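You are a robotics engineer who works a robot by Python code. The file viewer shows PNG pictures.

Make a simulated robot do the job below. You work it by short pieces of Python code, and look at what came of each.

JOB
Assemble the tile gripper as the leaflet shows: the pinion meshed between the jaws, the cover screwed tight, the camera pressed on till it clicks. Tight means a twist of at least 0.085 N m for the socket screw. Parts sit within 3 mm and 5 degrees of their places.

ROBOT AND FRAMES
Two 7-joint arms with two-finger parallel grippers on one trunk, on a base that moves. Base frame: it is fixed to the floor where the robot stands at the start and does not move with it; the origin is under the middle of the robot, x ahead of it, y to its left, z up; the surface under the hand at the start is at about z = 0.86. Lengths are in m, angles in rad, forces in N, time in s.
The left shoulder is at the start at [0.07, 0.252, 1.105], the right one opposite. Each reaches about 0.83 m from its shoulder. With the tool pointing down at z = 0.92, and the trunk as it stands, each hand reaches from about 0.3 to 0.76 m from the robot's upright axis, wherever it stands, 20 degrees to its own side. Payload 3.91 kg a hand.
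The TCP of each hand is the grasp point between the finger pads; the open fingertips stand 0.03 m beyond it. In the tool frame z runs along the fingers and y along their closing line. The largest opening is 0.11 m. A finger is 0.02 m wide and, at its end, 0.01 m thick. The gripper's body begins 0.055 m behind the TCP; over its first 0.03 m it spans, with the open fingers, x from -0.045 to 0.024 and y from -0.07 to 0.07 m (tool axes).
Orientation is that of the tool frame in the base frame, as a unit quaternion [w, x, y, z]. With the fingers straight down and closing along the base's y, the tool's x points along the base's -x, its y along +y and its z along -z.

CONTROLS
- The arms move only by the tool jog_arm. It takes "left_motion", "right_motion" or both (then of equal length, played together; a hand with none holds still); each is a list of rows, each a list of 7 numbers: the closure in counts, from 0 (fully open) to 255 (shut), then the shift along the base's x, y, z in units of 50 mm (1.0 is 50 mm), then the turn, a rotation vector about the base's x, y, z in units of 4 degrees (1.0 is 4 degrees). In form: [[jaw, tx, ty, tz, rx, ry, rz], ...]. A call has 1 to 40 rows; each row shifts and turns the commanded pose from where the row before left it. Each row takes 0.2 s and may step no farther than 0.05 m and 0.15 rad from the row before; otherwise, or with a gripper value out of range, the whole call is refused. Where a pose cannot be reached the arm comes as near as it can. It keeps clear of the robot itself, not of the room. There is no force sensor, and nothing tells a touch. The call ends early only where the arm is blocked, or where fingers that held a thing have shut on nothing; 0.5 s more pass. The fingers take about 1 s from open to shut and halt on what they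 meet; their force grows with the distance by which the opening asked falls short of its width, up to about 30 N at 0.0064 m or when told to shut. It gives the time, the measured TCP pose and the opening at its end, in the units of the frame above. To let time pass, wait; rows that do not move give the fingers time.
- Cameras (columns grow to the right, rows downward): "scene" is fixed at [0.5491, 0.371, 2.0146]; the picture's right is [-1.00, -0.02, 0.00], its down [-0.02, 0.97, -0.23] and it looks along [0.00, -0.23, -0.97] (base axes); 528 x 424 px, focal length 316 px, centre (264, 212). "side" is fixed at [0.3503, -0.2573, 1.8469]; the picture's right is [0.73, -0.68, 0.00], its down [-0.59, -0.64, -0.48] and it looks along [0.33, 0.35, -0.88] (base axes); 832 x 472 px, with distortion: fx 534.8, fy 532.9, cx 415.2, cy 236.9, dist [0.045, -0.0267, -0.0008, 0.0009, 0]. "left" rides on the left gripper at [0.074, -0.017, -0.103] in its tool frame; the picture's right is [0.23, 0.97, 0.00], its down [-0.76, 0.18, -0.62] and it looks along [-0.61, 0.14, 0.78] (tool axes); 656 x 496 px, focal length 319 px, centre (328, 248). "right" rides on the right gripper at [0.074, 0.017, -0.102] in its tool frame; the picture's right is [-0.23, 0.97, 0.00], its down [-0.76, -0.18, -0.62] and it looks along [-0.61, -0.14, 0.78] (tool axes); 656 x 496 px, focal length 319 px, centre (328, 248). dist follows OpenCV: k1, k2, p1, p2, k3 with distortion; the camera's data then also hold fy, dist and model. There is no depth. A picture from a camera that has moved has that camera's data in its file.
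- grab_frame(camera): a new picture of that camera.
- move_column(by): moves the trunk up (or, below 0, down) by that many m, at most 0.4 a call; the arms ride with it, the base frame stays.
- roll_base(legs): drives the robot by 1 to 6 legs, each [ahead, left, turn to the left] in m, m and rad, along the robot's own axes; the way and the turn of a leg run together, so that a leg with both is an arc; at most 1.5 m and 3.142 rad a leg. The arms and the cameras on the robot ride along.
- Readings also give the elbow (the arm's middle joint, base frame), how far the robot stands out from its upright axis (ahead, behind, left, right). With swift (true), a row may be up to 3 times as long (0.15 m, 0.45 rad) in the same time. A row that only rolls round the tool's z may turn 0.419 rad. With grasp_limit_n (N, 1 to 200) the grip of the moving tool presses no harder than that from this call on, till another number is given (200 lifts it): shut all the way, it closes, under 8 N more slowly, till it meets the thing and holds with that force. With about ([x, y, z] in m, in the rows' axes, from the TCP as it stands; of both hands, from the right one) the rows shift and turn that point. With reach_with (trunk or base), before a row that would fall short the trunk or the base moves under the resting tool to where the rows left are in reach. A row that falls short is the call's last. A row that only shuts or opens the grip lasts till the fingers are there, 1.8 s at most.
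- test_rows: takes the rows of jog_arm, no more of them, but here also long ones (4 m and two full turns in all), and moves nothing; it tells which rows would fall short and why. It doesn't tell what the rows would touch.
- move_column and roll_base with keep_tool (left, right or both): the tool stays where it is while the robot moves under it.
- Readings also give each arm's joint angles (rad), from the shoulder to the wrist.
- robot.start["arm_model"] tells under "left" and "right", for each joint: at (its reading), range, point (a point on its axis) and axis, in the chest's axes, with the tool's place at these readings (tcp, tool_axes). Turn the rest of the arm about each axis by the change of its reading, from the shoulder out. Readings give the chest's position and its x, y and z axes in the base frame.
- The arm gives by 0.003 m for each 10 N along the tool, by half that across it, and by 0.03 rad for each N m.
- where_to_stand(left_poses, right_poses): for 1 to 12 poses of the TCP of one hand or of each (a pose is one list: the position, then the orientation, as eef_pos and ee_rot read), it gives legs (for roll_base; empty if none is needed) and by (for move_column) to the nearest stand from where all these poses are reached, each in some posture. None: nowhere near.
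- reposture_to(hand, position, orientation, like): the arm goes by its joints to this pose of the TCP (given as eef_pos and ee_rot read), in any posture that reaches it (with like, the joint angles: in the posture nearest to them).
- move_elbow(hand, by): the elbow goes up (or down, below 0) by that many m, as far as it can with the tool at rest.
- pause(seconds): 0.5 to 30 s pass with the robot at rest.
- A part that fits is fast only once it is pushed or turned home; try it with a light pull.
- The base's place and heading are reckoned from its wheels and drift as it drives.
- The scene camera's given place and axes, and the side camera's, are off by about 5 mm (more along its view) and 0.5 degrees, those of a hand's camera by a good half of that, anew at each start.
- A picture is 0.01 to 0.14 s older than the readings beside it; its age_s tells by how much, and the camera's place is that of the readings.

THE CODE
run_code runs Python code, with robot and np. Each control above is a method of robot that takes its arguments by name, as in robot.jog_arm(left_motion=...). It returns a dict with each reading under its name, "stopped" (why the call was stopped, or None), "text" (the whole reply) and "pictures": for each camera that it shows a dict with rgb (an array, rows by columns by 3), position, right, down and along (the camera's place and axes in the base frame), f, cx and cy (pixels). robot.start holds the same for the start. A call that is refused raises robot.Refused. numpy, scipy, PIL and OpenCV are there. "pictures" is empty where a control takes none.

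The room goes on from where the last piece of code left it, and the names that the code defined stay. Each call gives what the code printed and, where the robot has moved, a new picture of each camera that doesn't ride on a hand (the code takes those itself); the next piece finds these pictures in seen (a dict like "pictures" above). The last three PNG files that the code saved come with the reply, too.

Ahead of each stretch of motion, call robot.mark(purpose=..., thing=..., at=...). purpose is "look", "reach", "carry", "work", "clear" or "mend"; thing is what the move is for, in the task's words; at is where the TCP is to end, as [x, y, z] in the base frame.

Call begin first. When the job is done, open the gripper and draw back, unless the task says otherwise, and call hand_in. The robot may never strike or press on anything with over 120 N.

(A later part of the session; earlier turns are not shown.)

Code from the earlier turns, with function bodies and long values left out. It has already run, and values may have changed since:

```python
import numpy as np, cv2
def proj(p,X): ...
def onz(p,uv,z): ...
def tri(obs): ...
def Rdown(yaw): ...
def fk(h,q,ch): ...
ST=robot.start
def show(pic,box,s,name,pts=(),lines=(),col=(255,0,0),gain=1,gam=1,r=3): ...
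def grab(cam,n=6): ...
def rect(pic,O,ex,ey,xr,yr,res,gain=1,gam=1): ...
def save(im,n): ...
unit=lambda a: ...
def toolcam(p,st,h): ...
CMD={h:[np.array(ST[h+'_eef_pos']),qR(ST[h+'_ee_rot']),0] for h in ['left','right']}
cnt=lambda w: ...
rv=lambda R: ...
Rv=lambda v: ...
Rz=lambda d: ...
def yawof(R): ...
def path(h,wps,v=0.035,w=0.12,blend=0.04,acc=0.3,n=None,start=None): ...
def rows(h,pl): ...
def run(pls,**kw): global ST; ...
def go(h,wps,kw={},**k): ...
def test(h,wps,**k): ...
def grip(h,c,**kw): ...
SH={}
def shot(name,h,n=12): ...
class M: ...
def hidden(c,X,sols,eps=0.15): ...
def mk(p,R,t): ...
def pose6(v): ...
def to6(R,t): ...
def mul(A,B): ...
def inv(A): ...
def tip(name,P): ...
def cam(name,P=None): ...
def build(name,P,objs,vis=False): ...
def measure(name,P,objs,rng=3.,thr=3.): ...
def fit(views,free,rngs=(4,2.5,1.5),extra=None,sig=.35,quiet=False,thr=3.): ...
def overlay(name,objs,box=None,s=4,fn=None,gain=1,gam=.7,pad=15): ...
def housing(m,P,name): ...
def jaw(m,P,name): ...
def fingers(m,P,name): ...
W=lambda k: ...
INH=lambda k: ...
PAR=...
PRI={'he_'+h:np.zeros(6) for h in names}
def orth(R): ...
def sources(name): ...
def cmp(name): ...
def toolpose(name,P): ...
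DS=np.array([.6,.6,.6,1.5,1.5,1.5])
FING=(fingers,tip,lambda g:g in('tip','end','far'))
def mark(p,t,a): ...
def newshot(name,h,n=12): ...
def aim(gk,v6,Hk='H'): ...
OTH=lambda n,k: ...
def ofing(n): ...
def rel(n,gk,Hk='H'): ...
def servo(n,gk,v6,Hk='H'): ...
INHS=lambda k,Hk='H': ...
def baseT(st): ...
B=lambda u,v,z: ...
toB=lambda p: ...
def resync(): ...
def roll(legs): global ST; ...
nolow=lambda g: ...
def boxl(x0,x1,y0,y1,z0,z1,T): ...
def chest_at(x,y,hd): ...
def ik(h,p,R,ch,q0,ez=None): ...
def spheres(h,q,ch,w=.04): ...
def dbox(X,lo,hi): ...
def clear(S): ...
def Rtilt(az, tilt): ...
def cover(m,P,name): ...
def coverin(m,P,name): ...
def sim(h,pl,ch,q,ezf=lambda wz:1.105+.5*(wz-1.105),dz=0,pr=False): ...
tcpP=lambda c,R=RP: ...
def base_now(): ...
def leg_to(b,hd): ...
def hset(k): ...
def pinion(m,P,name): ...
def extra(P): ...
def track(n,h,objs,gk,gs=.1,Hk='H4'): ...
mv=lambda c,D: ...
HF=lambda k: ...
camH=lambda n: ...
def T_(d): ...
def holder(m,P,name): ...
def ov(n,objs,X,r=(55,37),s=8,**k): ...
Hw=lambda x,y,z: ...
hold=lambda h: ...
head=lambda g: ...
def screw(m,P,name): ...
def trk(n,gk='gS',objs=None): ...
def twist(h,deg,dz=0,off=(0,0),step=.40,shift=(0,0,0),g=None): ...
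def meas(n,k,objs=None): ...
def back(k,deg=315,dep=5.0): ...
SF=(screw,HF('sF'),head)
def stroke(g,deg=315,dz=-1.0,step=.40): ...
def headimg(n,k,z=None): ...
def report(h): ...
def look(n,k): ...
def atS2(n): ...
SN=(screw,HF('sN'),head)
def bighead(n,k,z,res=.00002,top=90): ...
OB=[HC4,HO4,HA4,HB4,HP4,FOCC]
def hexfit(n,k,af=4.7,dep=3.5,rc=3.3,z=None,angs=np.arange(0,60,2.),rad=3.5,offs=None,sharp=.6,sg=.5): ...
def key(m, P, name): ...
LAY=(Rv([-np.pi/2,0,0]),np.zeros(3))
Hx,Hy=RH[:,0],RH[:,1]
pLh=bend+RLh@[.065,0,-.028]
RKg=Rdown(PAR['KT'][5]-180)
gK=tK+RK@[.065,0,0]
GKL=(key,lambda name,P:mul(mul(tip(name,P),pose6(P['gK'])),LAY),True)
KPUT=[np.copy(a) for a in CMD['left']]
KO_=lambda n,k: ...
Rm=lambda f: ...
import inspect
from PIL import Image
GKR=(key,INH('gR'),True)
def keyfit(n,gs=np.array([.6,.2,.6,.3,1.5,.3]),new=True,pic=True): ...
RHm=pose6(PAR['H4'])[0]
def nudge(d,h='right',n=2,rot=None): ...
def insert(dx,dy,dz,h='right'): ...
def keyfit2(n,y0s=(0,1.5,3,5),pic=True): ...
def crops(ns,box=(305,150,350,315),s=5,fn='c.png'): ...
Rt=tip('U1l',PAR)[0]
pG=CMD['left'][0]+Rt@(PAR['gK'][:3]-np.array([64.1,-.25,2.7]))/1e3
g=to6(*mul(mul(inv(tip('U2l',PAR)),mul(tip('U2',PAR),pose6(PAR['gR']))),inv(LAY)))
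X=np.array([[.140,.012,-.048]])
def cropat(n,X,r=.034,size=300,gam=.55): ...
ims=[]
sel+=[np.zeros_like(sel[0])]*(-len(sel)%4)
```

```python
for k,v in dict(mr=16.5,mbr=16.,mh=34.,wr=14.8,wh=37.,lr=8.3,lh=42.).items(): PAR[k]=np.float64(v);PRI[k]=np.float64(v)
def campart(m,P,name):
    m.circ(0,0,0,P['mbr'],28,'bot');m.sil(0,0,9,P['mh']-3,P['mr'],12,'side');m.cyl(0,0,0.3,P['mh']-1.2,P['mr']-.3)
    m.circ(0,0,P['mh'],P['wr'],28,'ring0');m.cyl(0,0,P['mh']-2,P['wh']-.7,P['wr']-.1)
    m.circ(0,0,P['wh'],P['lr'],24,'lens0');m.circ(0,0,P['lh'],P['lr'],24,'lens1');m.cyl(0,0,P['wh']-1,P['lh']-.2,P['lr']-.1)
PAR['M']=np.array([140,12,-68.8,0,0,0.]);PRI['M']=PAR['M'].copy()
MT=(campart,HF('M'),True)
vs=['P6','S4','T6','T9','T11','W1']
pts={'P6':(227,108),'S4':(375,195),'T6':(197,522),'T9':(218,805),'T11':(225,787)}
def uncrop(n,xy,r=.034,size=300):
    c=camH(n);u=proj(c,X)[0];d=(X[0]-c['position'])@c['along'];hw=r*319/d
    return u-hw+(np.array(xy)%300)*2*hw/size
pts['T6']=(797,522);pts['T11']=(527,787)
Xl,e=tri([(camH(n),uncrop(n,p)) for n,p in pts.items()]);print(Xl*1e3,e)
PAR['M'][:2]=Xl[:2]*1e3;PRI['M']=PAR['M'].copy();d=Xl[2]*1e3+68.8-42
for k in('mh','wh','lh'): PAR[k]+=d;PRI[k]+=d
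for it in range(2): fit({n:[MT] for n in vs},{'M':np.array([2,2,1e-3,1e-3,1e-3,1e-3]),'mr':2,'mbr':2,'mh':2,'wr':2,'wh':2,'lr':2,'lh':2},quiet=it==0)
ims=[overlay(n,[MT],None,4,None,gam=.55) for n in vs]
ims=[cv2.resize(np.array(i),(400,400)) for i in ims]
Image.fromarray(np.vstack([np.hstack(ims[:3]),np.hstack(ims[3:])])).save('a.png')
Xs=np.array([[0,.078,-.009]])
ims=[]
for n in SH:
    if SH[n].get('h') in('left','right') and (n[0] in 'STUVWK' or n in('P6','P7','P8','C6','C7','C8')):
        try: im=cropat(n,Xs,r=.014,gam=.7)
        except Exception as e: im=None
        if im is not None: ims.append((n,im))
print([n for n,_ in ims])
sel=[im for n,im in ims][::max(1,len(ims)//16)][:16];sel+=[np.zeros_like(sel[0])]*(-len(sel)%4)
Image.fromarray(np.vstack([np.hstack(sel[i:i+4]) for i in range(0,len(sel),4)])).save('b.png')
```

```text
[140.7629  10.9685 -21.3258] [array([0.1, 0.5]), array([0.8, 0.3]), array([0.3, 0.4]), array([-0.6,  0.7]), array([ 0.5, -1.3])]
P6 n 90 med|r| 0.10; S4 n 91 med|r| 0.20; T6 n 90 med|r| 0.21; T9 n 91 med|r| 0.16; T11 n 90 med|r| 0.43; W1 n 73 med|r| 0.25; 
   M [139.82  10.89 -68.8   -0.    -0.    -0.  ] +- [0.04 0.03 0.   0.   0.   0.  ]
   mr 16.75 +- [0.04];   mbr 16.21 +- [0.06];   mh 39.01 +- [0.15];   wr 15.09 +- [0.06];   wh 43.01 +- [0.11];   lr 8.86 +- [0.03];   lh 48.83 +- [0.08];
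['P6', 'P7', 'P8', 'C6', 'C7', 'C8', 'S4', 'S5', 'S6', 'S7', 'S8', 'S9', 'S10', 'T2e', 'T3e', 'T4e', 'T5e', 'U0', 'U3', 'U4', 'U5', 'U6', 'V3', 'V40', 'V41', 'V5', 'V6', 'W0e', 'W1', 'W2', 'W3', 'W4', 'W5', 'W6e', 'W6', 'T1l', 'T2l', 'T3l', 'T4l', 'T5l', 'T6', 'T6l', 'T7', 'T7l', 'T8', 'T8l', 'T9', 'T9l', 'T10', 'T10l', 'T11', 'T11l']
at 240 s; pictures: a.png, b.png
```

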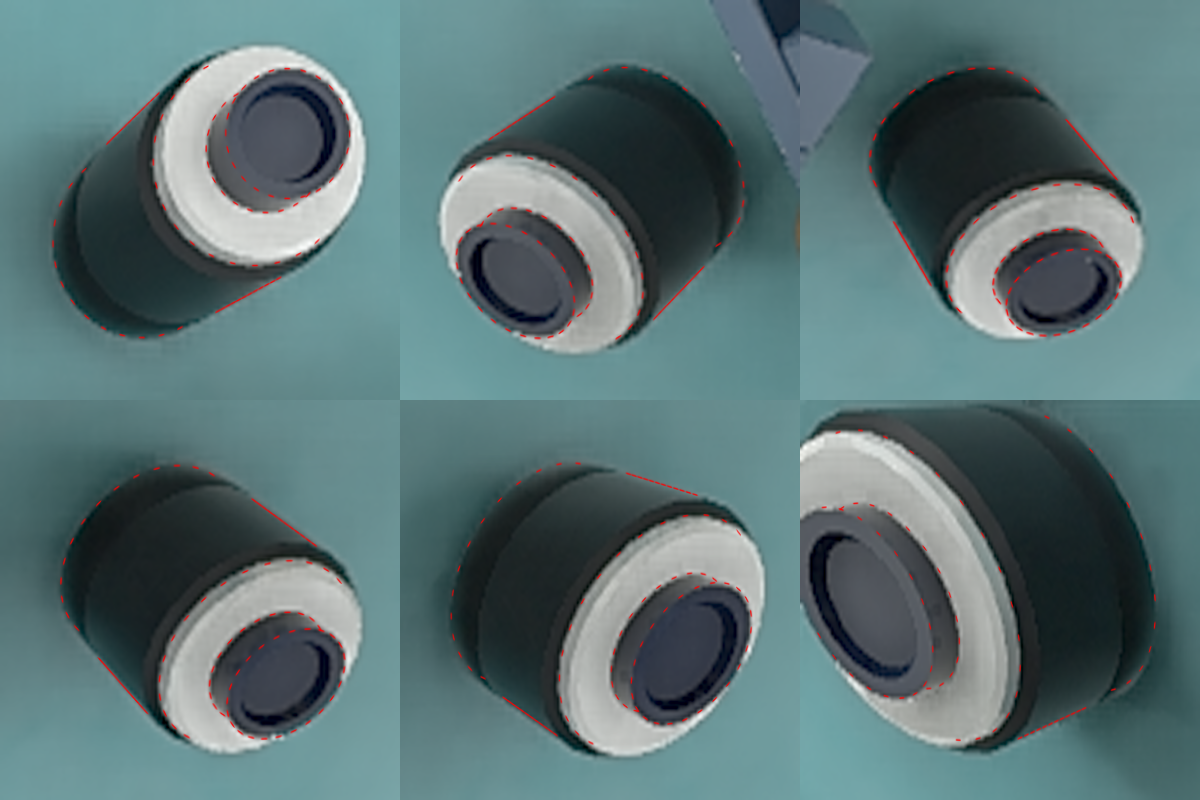

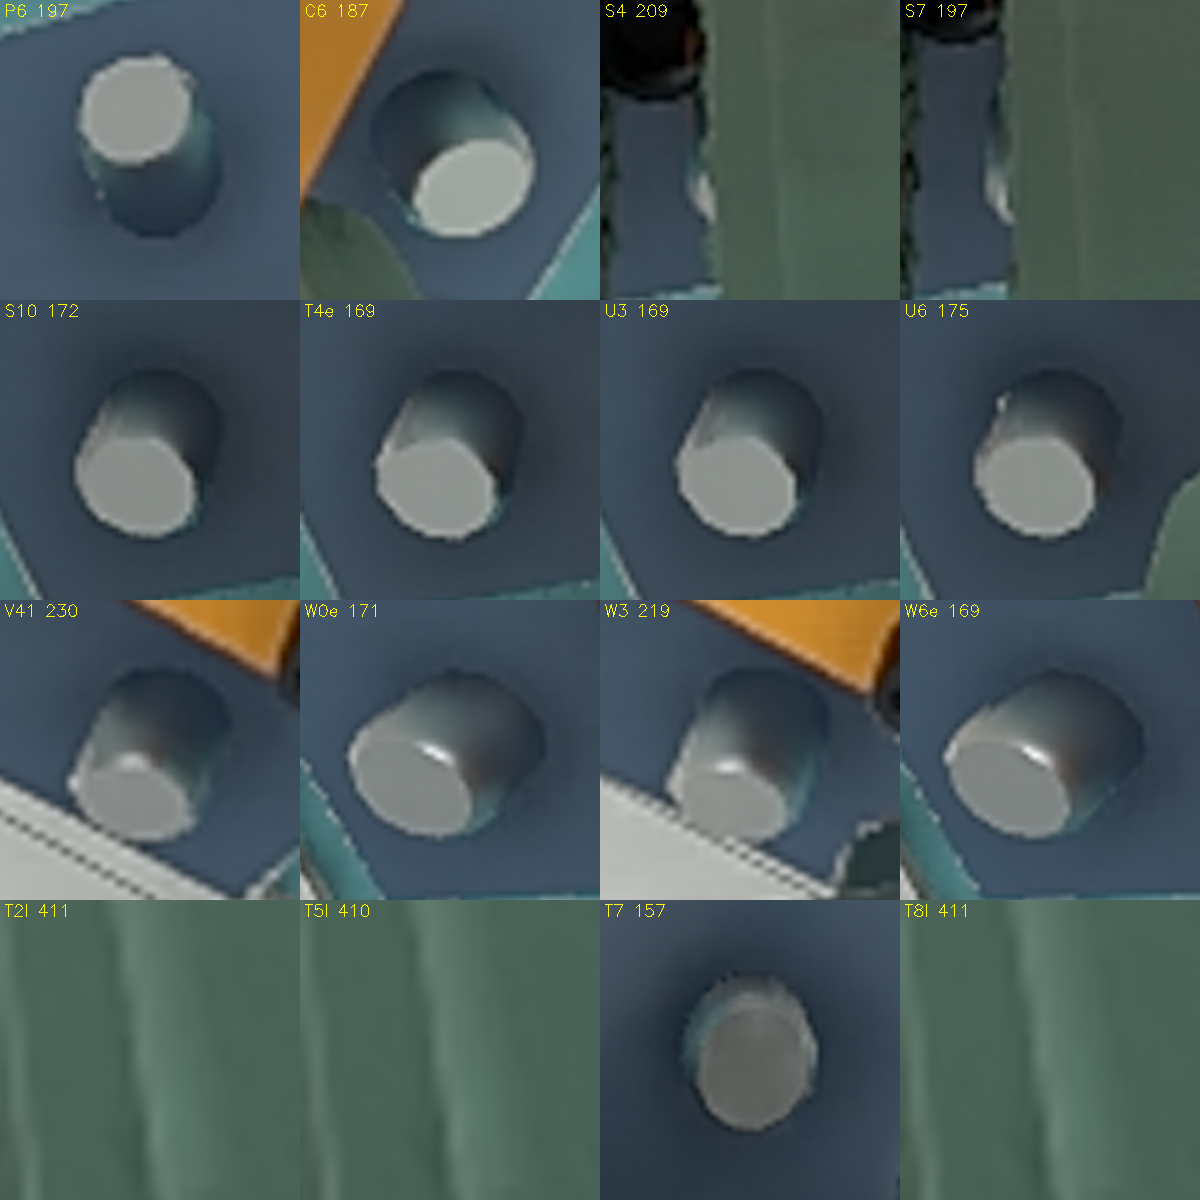

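```python
print(KPUT,gK,RKg)
PAR['gM']=np.array([0,0,-12.,0,0,0]);PRI['gM']=PAR['gM'].copy()
pM,RM=servo('U2','gM',[PAR['M'][0],PAR['M'][1],-68.8+3,0,0,-90],'H4')
RM=Rdown(np.radians(-164)) if abs(yawof(Rdown(np.radians(-164)))+164)<1 else Rdown(-164)
print(pM,RM)
c24=cnt(.022)
st=(CMD['right'][0],CMD['right'][1],c24)
pb=st[0]-st[1][:,2]*.035
plr=path('right',[(pb,st[1],c24),(pM+[0,0,.15],RM,cnt(.058)),(pM,RM,cnt(.058))],v=.035,w=.12,blend=.04,start=st)
pKh=KPUT[0]+[0,0,.008]
pll=[hold('left')]*2+path('left',[(pLh-.08*Hx,Rm(.9)),(gK+[0,0,.10],Rm(.1)),(pKh,KPUT[1])],v=.04,w=.14)
print(len(plr),len(pll))
for q in plr: print(np.round(RHm.T@(q[0]+q[1][:,2]*.03-Hw(0,0,0))*1e3,1),round(q[2]))
n=max(len(plr),len(pll))
plr=path('right',[(pb,st[1],c24),(pM+[0,0,.15],RM,cnt(.058)),(pM,RM,cnt(.058))],v=.035,w=.12,blend=.04,start=st,n=len(plr)+2)
plr+=[plr[-1]]*(n-len(plr));pll+=[pll[-1]]*(len(plr)-len(pll))
print(robot.test_rows(left_motion=rows('left',pll),right_motion=rows('right',plr))['text'])
for a,b in list(zip(pll,plr))[:6]: print(np.round((a[0]-CMD['left'][0])*1e3,1),np.round(st[1].T@(b[0]-st[0])*1e3,1))
```

```text
[array([0.2822, 0.5209, 0.8878]), array([[-0.7087,  0.7055,  0.    ],
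       [ 0.7055,  0.7087,  0.    ],
       [ 0.    , -0.    , -1.    ]]), array(255)] [0.283  0.5201 0.8889] [[-0.7087  0.7055  0.    ]
 [ 0.7055  0.7087  0.    ]
 [ 0.      0.     -1.    ]]
[0.5655 0.0014 0.9081] [[ 0.9613  0.2756  0.    ]
 [ 0.2756 -0.9613  0.    ]
 [ 0.      0.     -1.    ]]
12 18
[-26.2 -37.  112.8] 204
[-13.9 -35.4 127.8] 204
[ 14.4 -27.5 127.8] 188
[ 48.5 -16.9 120.2] 170
[ 82.6  -6.3 112.6] 152
[116.2   4.1 103.3] 133
[137.7  10.8  78.5] 121
[140.   11.6  45. ] 121
[140.   11.6  11.2] 121
[140.   11.6 -19.2] 121
[140.   11.6 -39.4] 121
[140.   11.6 -49.5] 121
every row is in reach
[0. 0. 0.] [ 0.   0.  -8.4]
[0. 0. 0.] [  0.6   1.8 -24.8]
[-3.1 10.9  0.2] [  6.4  18.8 -37.7]
[-9.4 32.7  0.7] [ 15.   44.1 -44.7]
[-19.1  65.2   0.4] [ 23.8  70.  -50.4]
[-30.   98.5  -3.2] [ 32.6  95.9 -56.1]
at 240 s; pictures: scene, side
```

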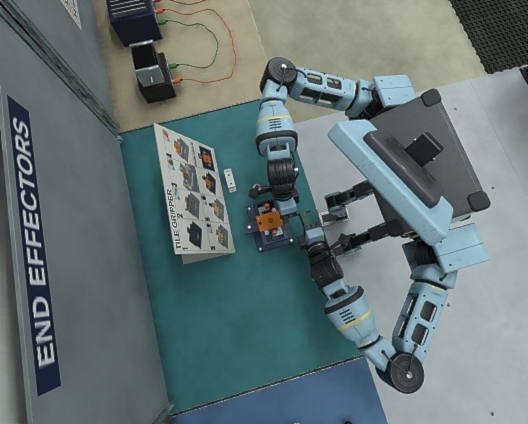

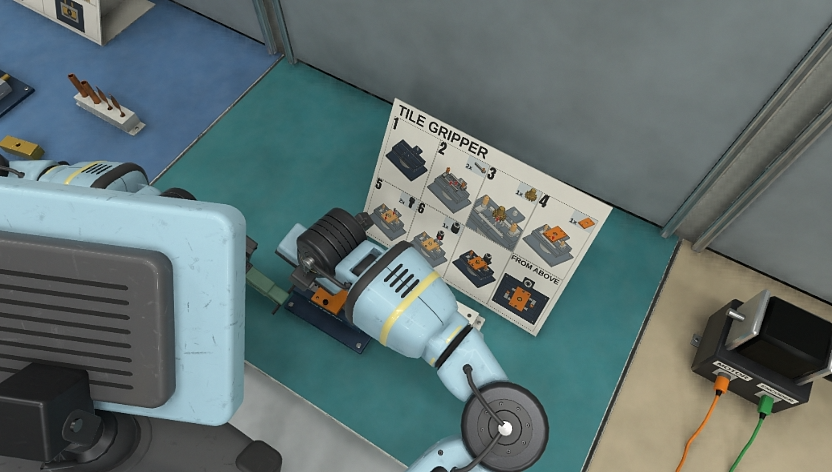

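```python
mark('clear','hex key',pb)
grip('right',c24)
mark('carry','hex key back to its place (right hand reaches for the camera)',pKh)
run({'left':pll,'right':plr})
newshot('M1','right');newshot('M1l','left')
fit({'M1':OB+[MT,FING]},{'d_M1':DS*[2,2,2,1,1,1]})
print('cmd-fit',np.round((SH['M1']['cmd'][0]-toolpose('M1',PAR)[1])*1e3,2))
gm=to6(*mul(inv(tip('M1',PAR)),mul(pose6(PAR['H4']),pose6(PAR['M']))));print('part in tip',np.round(gm,2))
PRI['gK']=PAR['gK'].copy();fit({'M1l':[GKL,FING]},{'gK':np.array([.6,.4,.6,.5,1,.5])})
print('key world',np.round(to6(*mul(tip('M1l',PAR),pose6(PAR['gK']))),2),'was',PAR['KT'],'tip z',tip('M1l',PAR)[1])
overlay('M1',[MT,FING],None,4,'a.png')
Image.fromarray(np.hstack([SH['M1l']['rgb'].astype(np.uint8),SH['M1']['rgb'].astype(np.uint8)])).save('c.png')
```

```text
right t 240.9 err mm [-1.3 -0.2 -4.4] mrad [-0.8  0.7  3.8] w 0.0223 q7 1.388 
  left t 245.0 err mm [-0.5 -0.1 -1.6] mrad [-4.   6.  -0.9] w 0.0048 q7 -0.436 
  right t 245.0 err mm [-1.4  0.2 -5.5] mrad [7.6 3.1 3.7] w 0.0573 q7 1.173 
M1 n 277 med|r| 0.37; 
   d_M1 [ 0.59  0.31  0.41 -0.2  -0.8  -2.02] +- [0.07 0.04 0.08 0.81 0.94 0.8 ]

cmd-fit [ 0.58 -0.07  4.36]
part in tip [  0.19   0.27 -14.89   0.    -0.33  89.95]
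M1l n 71 med|r| 0.15; 
   gK [  63.42   -0.2     2.59   -0.04    0.96 -180.08] +- [0.36 0.26 0.42 0.48 0.54 0.19]

key world [326.18 475.99 866.74   0.36   0.85 134.97] was [329.2181 474.1241 861.27     0.       0.     135.1182] tip z [0.2814 0.5209 0.8643]
at 245 s; pictures: scene, side, a.png, c.png
```

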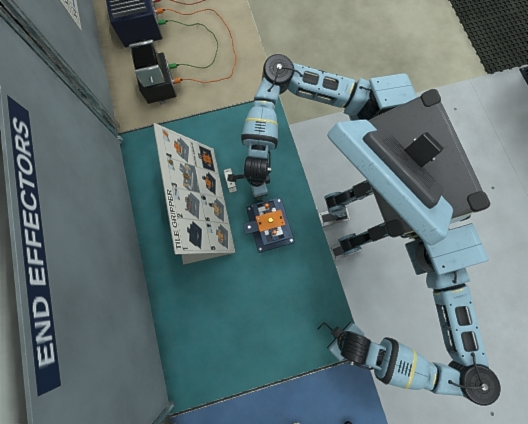

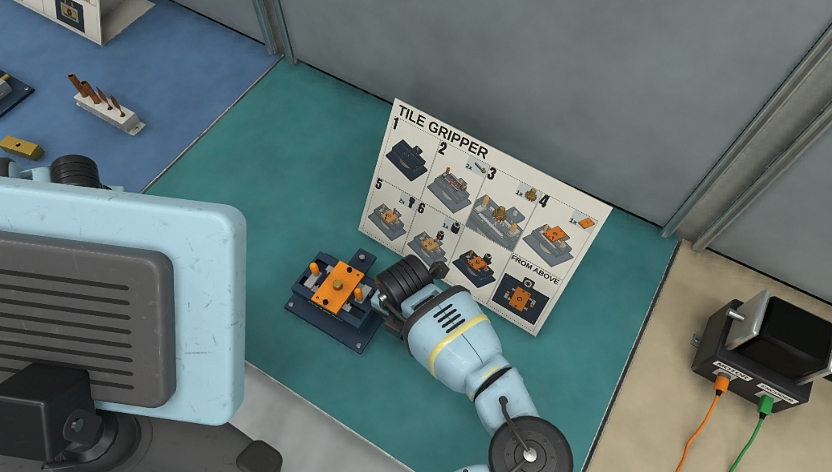

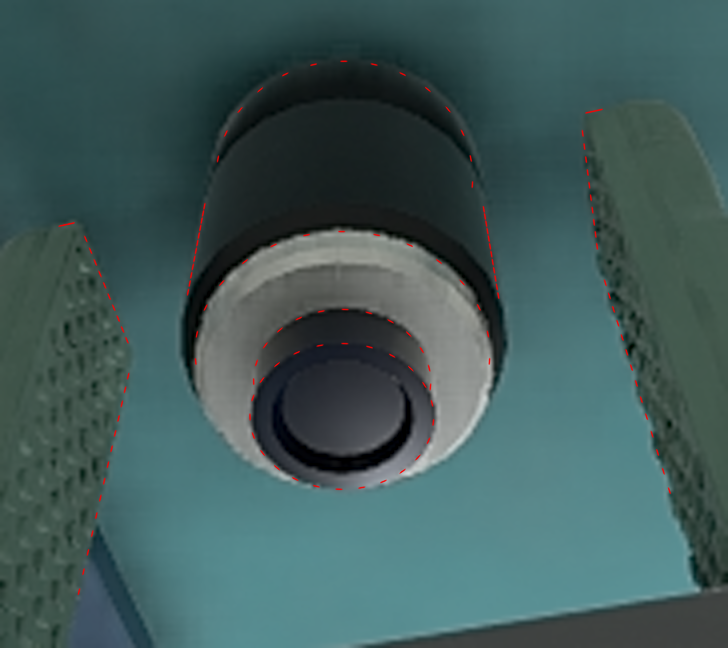

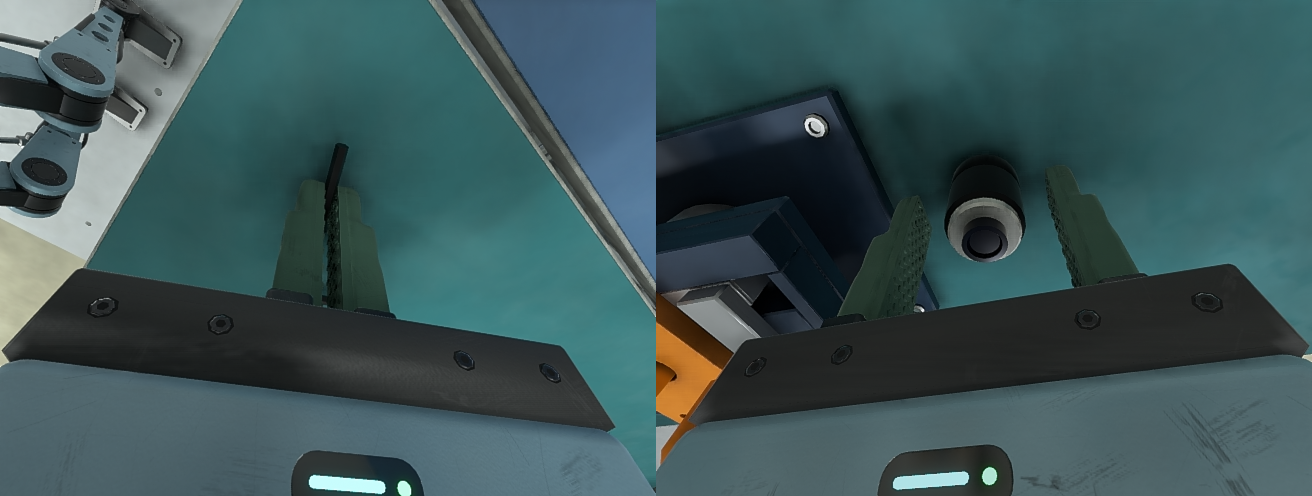

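```python
pM2,RM2=servo('M1','gM',[PAR['M'][0],PAR['M'][1],-68.8,0,0,-90],'H4')
print((pM2-CMD['right'][0])*1e3,rv(RM2@CMD['right'][1].T)*1e3)
pK2=CMD['left'][0]+np.array([.002,-.002,-.0046])
pll=path('left',[(pK2,None)],n=2);plr=path('right',[(pM2,RM2,cnt(.044))],n=2)
mark('carry','hex key down on its place (right hand closes in on the camera)',pK2)
run({'left':pll,'right':plr})
mark('reach','camera (left hand lets go of the hex key)',pM2)
run({'left':[(pK2,CMD['left'][1],cnt(.024))],'right':[(pM2,RM2,255)]},grasp_limit_n=200)
newshot('M2','right');newshot('M2l','left')
GM=(campart,INH('gM'),True)
fit({'M2':OB+[GM,FING]},{'d_M2':DS*[2,2,2,1,1,1],'gM':np.array([1,1,1,1,1,1e-3])})
print(rel('M2','gM','H4'))
overlay('M2',[GM,FING],None,4,'a.png')
Image.fromarray(np.hstack([SH['M2l']['rgb'].astype(np.uint8),SH['M2']['rgb'].astype(np.uint8)])).save('c.png')
```

```text
[-0.183  -0.0627 -2.8954] [-5.5961 -1.6869 -0.9334]
  left t 245.6 err mm [ 0.6  1.2 -1.4] mrad [-1.4  7.1 -0.9] w 0.0048 q7 -0.429 
  right t 245.6 err mm [-1.3 -0.2 -4.2] mrad [1.1 5.1 4.6] w 0.0444 q7 1.175 
  left t 246.6 err mm [ 0.4  1.2 -1.5] mrad [-3.4 -2.9 -2.8] w 0.0247 q7 -0.429 
  right t 246.6 err mm [-1.3 -0.1 -4.4] mrad [ 3.3  3.4 -3.6] w 0.033 q7 1.182 
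M2 n 252 med|r| 0.31; 
   d_M2 [1.1  0.41 0.63 2.53 0.81 0.04] +- [0.13 0.1  0.14 0.99 0.81 1.07]
   gM [ -0.5   -0.43 -12.38  -0.61   0.41   0.  ] +- [0.17 0.12 0.32 0.17 0.22 0.  ]

[139.5552  11.9365 -68.4206  -0.6181   0.2196 -90.2922]
at 247 s; pictures: scene, side, a.png, c.png
```

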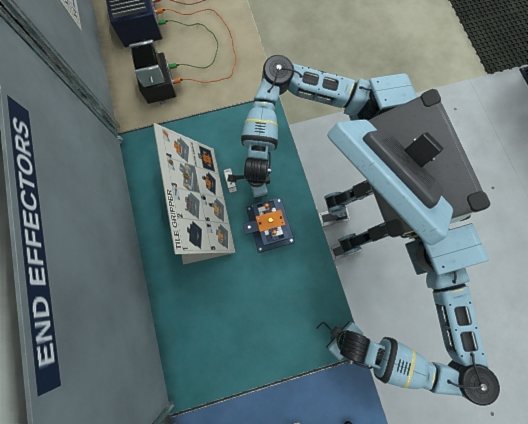

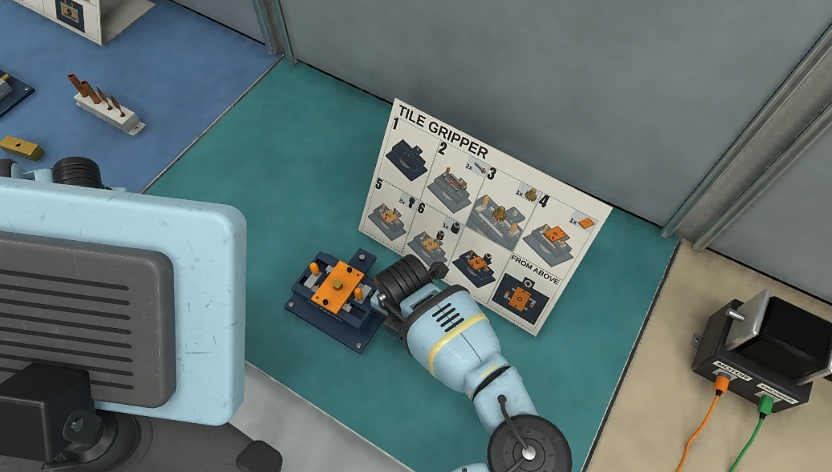

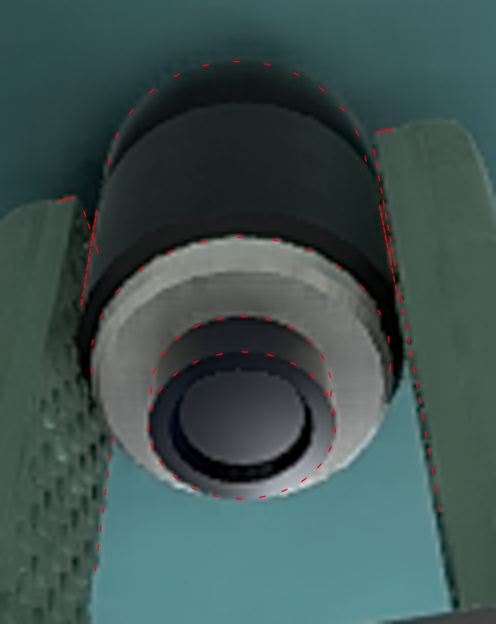

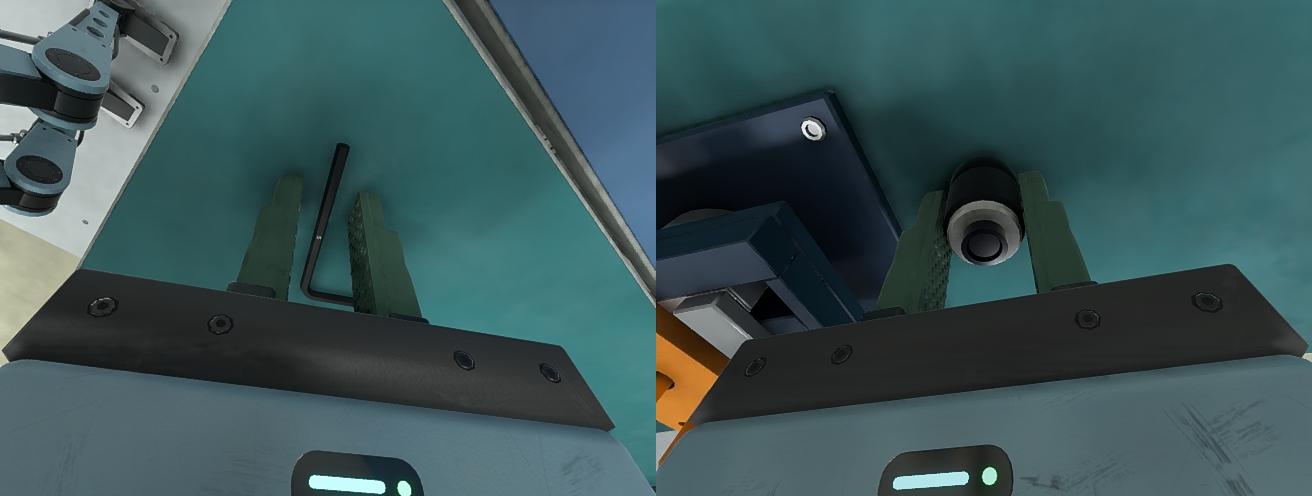

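```python
PAR['gM']=np.array([-.2,-.15,-12.2,-.2,.2,0]);PRI['gM']=np.array([0,0,-12.2,0,0,0])
sv=lambda x,y,z:servo('M2','gM',[x,y,z,0,0,-90],'H4')
pS,RS=sv(0,78.02,3.5)
plr=path('right',[(sv(139.8,11.5,27)[0],RS),(sv(0,78.02,27)[0],RS),(pS,RS)],v=.028,blend=.025)
pLe=CMD['left'][0]+[0,0,.13]
pll=path('left',[(pLe,None,cnt(.05))],v=.03)
pll+=[pll[-1]]*(len(plr)-len(pll))
for q in plr: print(np.round(RHm.T@(q[0]+q[1][:,2]*.046-Hw(0,0,0))*1e3,1),round(q[2]))
mark('carry','camera to its stud (left hand draws back)',pS)
run({'left':pll,'right':plr})
r=track('M3','right',OB+[GM,FING],'gM',np.array([.5,.3,.5,.3,.5,1e-3]))
overlay('M3',OB+[GM,FING],(180,60,480,320),4,'a.png')
```

```text
[140.3  11.4 -60.4] 255
[140.3  11.4 -44.2] 255
[140.3  11.4 -20.1] 255
[140.1  11.5   6.8] 255
[125.5  18.3  25.9] 255
[101.3  29.9  26.8] 255
[77.1 41.4 26.8] 255
[52.8 52.9 26.8] 255
[28.5 64.5 26.8] 255
[ 6.9 74.8 24.3] 255
[ 0.5 77.8 11.4] 255
[ 0.5 77.8  3.3] 255
  left t 249.4 err mm [ 0.8 -0.9  1.1] mrad [-2.6 -1.1 -2.8] w 0.0489 q7 -0.405 
  right t 249.4 err mm [-1.5 -0.8 -2.9] mrad [-1.4  5.1  1.5] w 0.033 q7 1.077 
M3 rel [  0.62  79.75   3.77   0.45   0.24 -89.84] in hand [ -0.7   -0.02 -12.25  -0.11   0.5    0.  ] cmd-fit [-1.4  -0.23  3.28]
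at 249 s; pictures: scene, side, a.png
```

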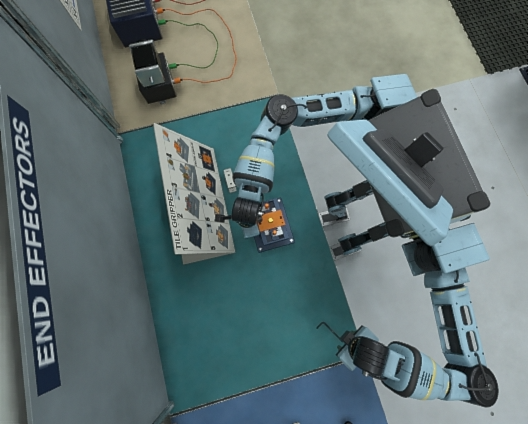

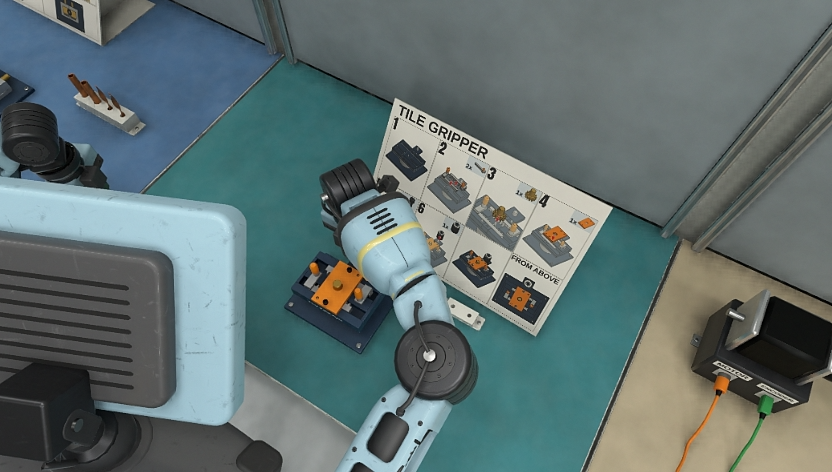

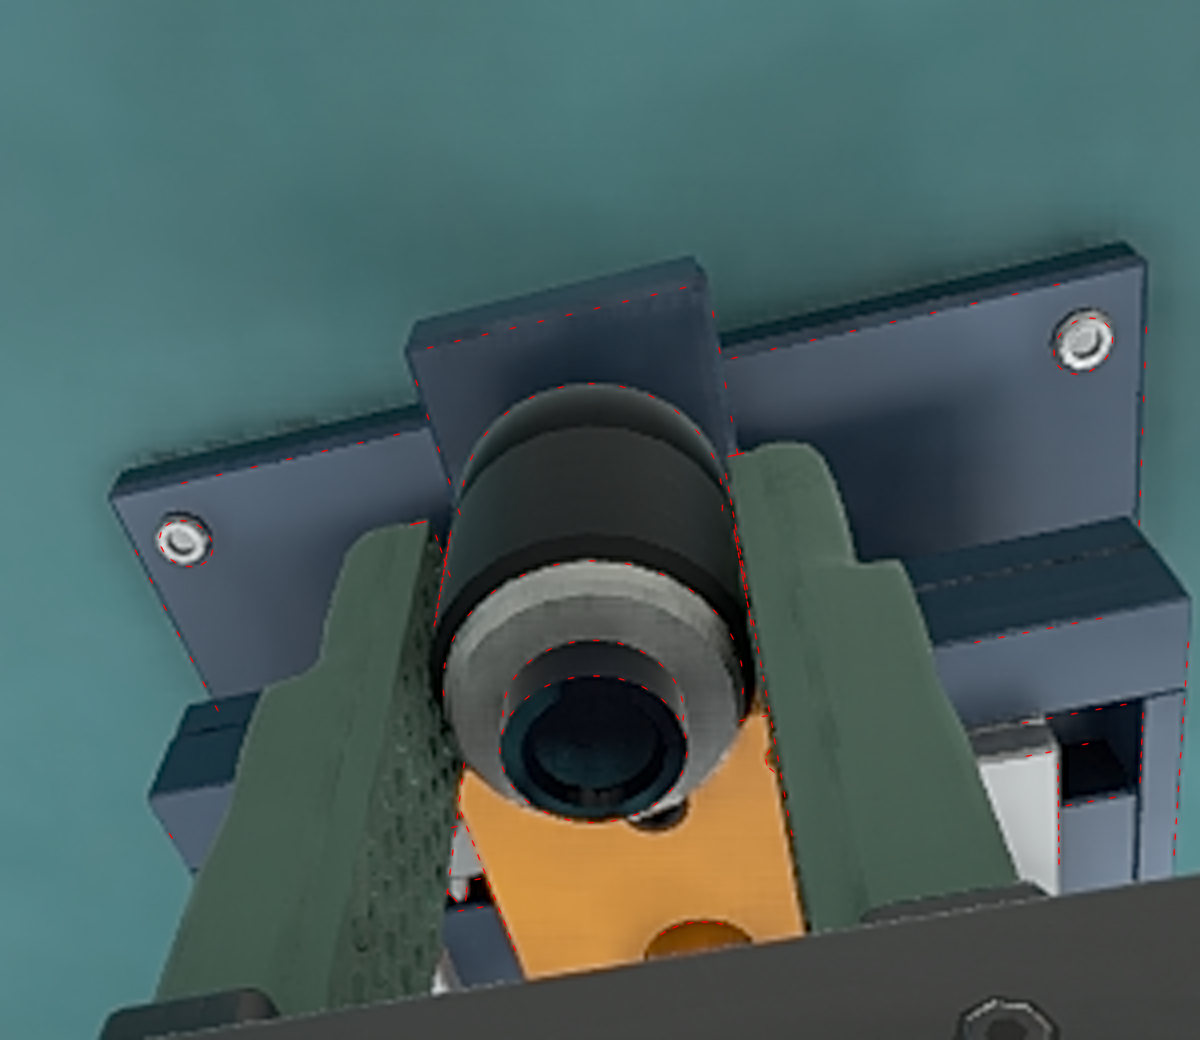

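```python
V={n:[MT] for n in vs};V['M1']=OB+[MT,FING]
for k in('mr','mbr','mh','wr','wh','lr','lh'): PRI[k]=PAR[k]
fit(V,{'M':np.array([2,2,1e-3,1e-3,1e-3,1e-3]),'mr':2,'mbr':2,'mh':2,'wr':2,'wh':2,'lr':2,'lh':2,'d_M1':DS*[2,2,2,1,1,1]})
fit({'M1':OB+[FING,(campart,HF('M'),None)]},{'d_M1':DS*[2,2,2,1,1,1]})
PAR['g1']=np.array([0,0,-15.,0,0,0]);PRI['g1']=PAR['g1'].copy()
fit({'M1':[FING,(campart,INH('g1'),True)]},{'g1':np.array([1,1,1,.5,.5,1e-3])});print('M1 rel',np.round(rel('M1','g1','H4'),2))
for sg in ([1,1,1,.5,.5,1e-3],[1,1,.2,.1,.1,1e-3]):
    fit({'M2':OB+[GM,FING],'M3':OB+[GM,FING]},{'gM':np.array(sg),'d_M2':DS*[2,2,2,1,1,1],'d_M3':DS*[2,2,2,1,1,1]},quiet=True)
    print(np.round(PAR['gM'],2),np.round(rel('M2','gM','H4'),2),np.round(rel('M3','gM','H4'),2))
```

```text
P6 n 90 med|r| 0.10; S4 n 91 med|r| 0.17; T6 n 90 med|r| 0.16; T9 n 91 med|r| 0.09; T11 n 91 med|r| 0.53; W1 n 73 med|r| 0.38; M1 n 275 med|r| 0.30; 
   M [139.92  10.9  -68.8   -0.     0.    -0.  ] +- [0.04 0.03 0.   0.   0.   0.  ]
   mr 16.74 +- [0.04];   mbr 16.25 +- [0.05];   mh 38.84 +- [0.14];   wr 15.1 +- [0.06];   wh 42.85 +- [0.11];   lr 8.88 +- [0.03];   lh 48.7 +- [0.07];   d_M1 [ 0.79  0.23  0.5  -0.07 -1.36 -1.92] +- [0.09 0.05 0.09 0.81 0.89 0.8 ]

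M1 n 185 med|r| 0.27; 
   d_M1 [ 1.22  0.01  0.58  0.69 -0.71 -0.63] +- [0.13 0.09 0.13 0.97 0.83 1.06]

M1 n 142 med|r| 0.24; 
   g1 [  0.51   0.27 -14.75   0.15  -0.43   0.  ] +- [0.17 0.11 0.32 0.16 0.2  0.  ]

M1 rel [140.26  11.1  -68.48  -0.23  -0.43 -89.87]
[ -0.53  -0.45 -12.44  -0.57   0.6    0.  ] [139.54  11.96 -68.48  -0.57   0.41 -90.29] [  0.2   79.67   3.64  -0.02   0.32 -89.82]
[ -0.28   0.05 -12.16  -0.02   0.07   0.  ] [140.05  11.71 -68.2   -0.03  -0.12 -90.29] [  0.68  79.41   3.87   0.53  -0.21 -89.82]
at 249 s; pictures: none, as the robot has not moved
```

```python
PAR['gM']=np.array([-.3,-.1,-12.25,-.15,.15,0]);PRI['gM']=PAR['gM'].copy();GM0=PAR['gM'].copy()
p,R=servo('M3','gM',[0,78.02,-1.2,0,0,-90],'H4')
go('right',[(p,R)],n=2)
gs_=np.array([.1,.1,.1,.05,.05,1e-3])
r=track('M4','right',OB+[GM,FING],'gM',gs_)
```

```text
right t 250.1 err mm [-0.9 -1.8 -3.2] mrad [-0.5  4.4  4.7] w 0.033 q7 1.087 
M4 rel [  0.98  77.56  -0.44   0.05   0.06 -89.76] in hand [ -0.31  -0.12 -12.25  -0.16   0.16  -0.  ] cmd-fit [-1.27  0.79  2.52]
at 250 s; pictures: scene, side
```

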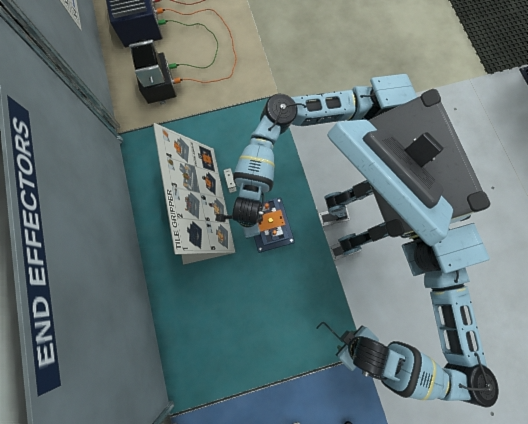

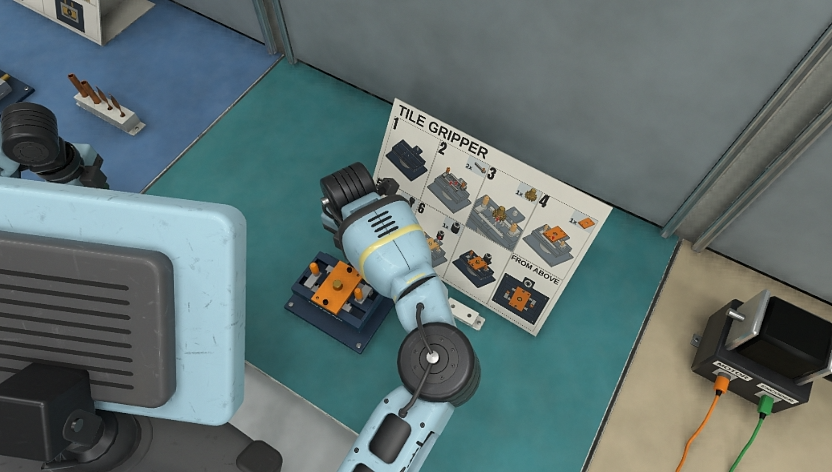

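```python
mark('work','camera: press onto the stud',CMD['right'][0]+[0,0,-.0146])
insert(-.85,.4,-8)
r=track('M5','right',OB+[GM,FING],'gM',np.array([.2,.1,.4,.1,.3,1e-3]))
overlay('M5',OB+[GM,FING],(180,60,480,320),3,'a.png')
```

```text
right t 251.2 err mm [ 0.7 -2.  -4.2] mrad [2.  0.7 2.7] w 0.033 q7 1.089 
M5 rel [ -0.27  79.18  -9.39  -0.09   0.52 -89.85] in hand [ -0.46  -0.13 -12.35  -0.17   0.42   0.  ] cmd-fit [-2.06  0.24  3.37]
at 251 s; pictures: scene, side, a.png
```

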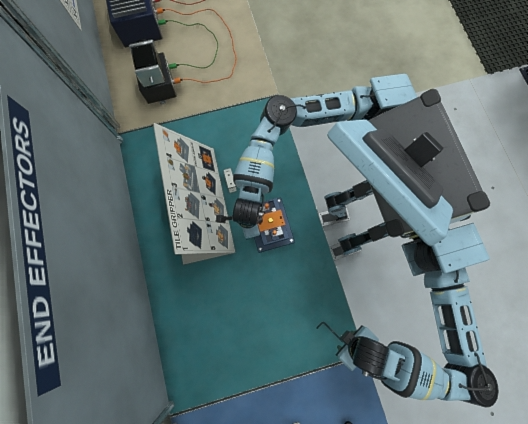

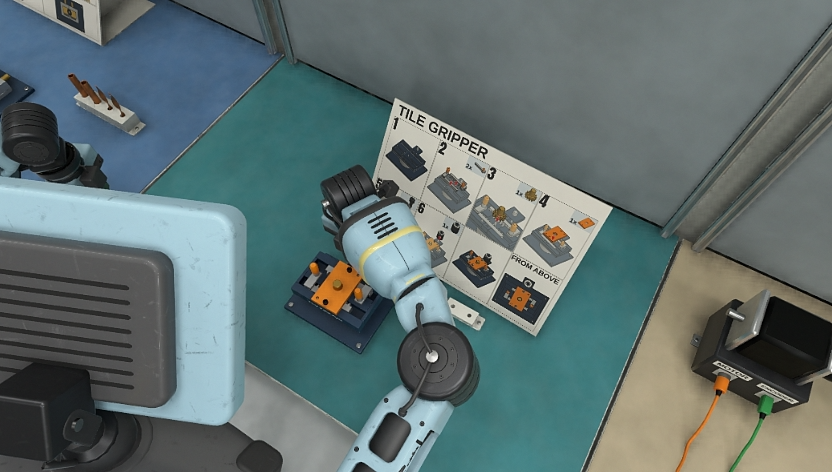

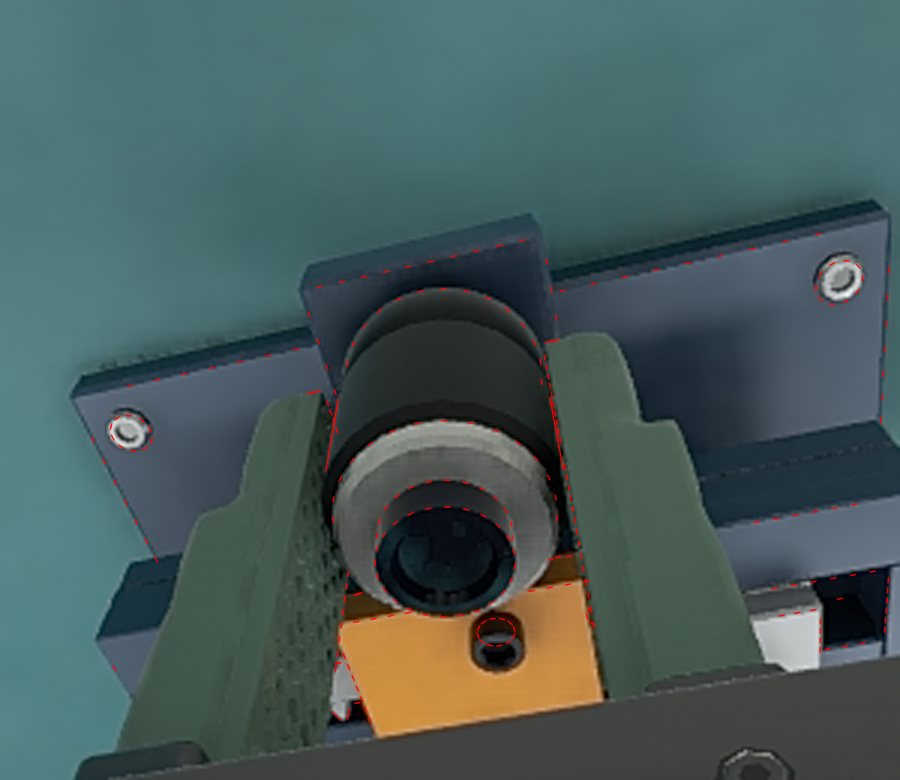

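```python
insert(.15,-.5,-11.6)
PAR['gM']=GM0.copy()
r=track('M6','right',OB+[GM,FING],'gM',np.array([.2,.1,.6,.1,.3,1e-3]))
overlay('M6',OB+[GM,FING],(180,60,480,320),3,'a.png')
```

```text
right t 252.2 err mm [ 1.1 -0.6  3.9] mrad [4.  1.  2.7] w 0.033 q7 1.086 
M6 rel [ -0.22  78.18 -13.75  -0.12   0.39 -89.89] in hand [ -0.46  -0.13 -12.45  -0.15   0.35  -0.  ] cmd-fit [-1.61  0.3  -3.97]
at 252 s; pictures: scene, side, a.png
```

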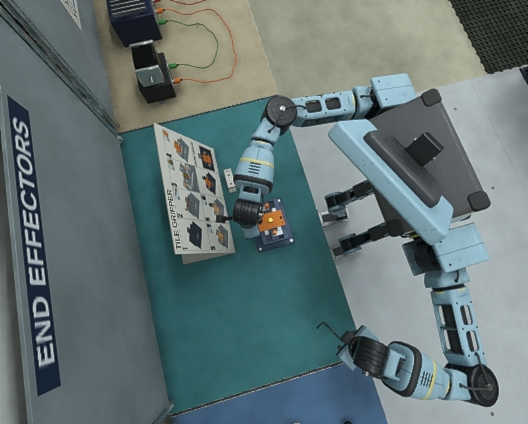

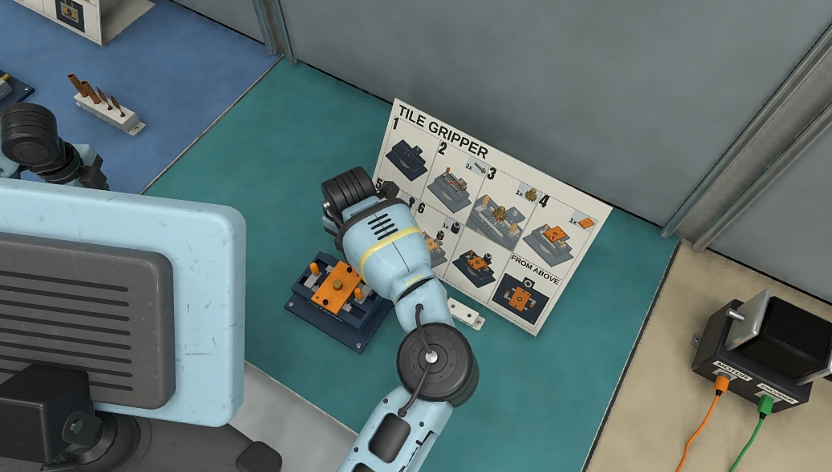

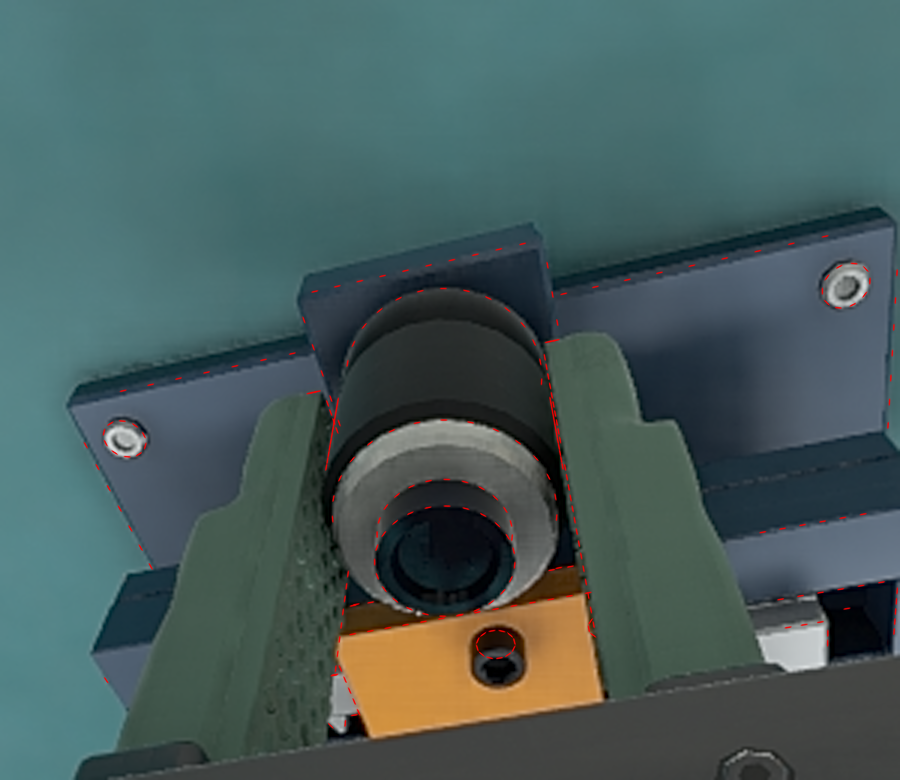

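```python
nudge([0,0,-5],n=3)
PAR['gM']=GM0.copy()
r=track('M7','right',OB+[GM,FING],'gM',np.array([.2,.1,.6,.1,.3,1e-3]))
overlay('M7',OB+[GM,FING],(180,60,480,320),3,'a.png')
for n in['M5','M6','M7']: print(n,SH[n]['st']['right_eef_pos'],np.round(RHm.T@(tip(n,PAR)[1]-Hw(0,0,0))*1e3,2))
```

```text
right t 253.0 err mm [ 1.1 -0.6  8.9] mrad [ 4.3 -1.   0.7] w 0.033 q7 1.087 
M7 rel [ -0.24  78.41 -13.67  -0.11   0.5  -90.02] in hand [ -0.47  -0.15 -12.46  -0.15   0.28  -0.  ] cmd-fit [-1.71  0.29 -9.05]
M5 [0.5898, 0.1529, 0.9598] [-0.17 78.69  2.96]
M6 [0.5898, 0.1541, 0.9563] [-0.11 77.71 -1.3 ]
M7 [0.5898, 0.1541, 0.9563] [-0.1  77.9  -1.22]
at 253 s; pictures: scene, side, a.png
```

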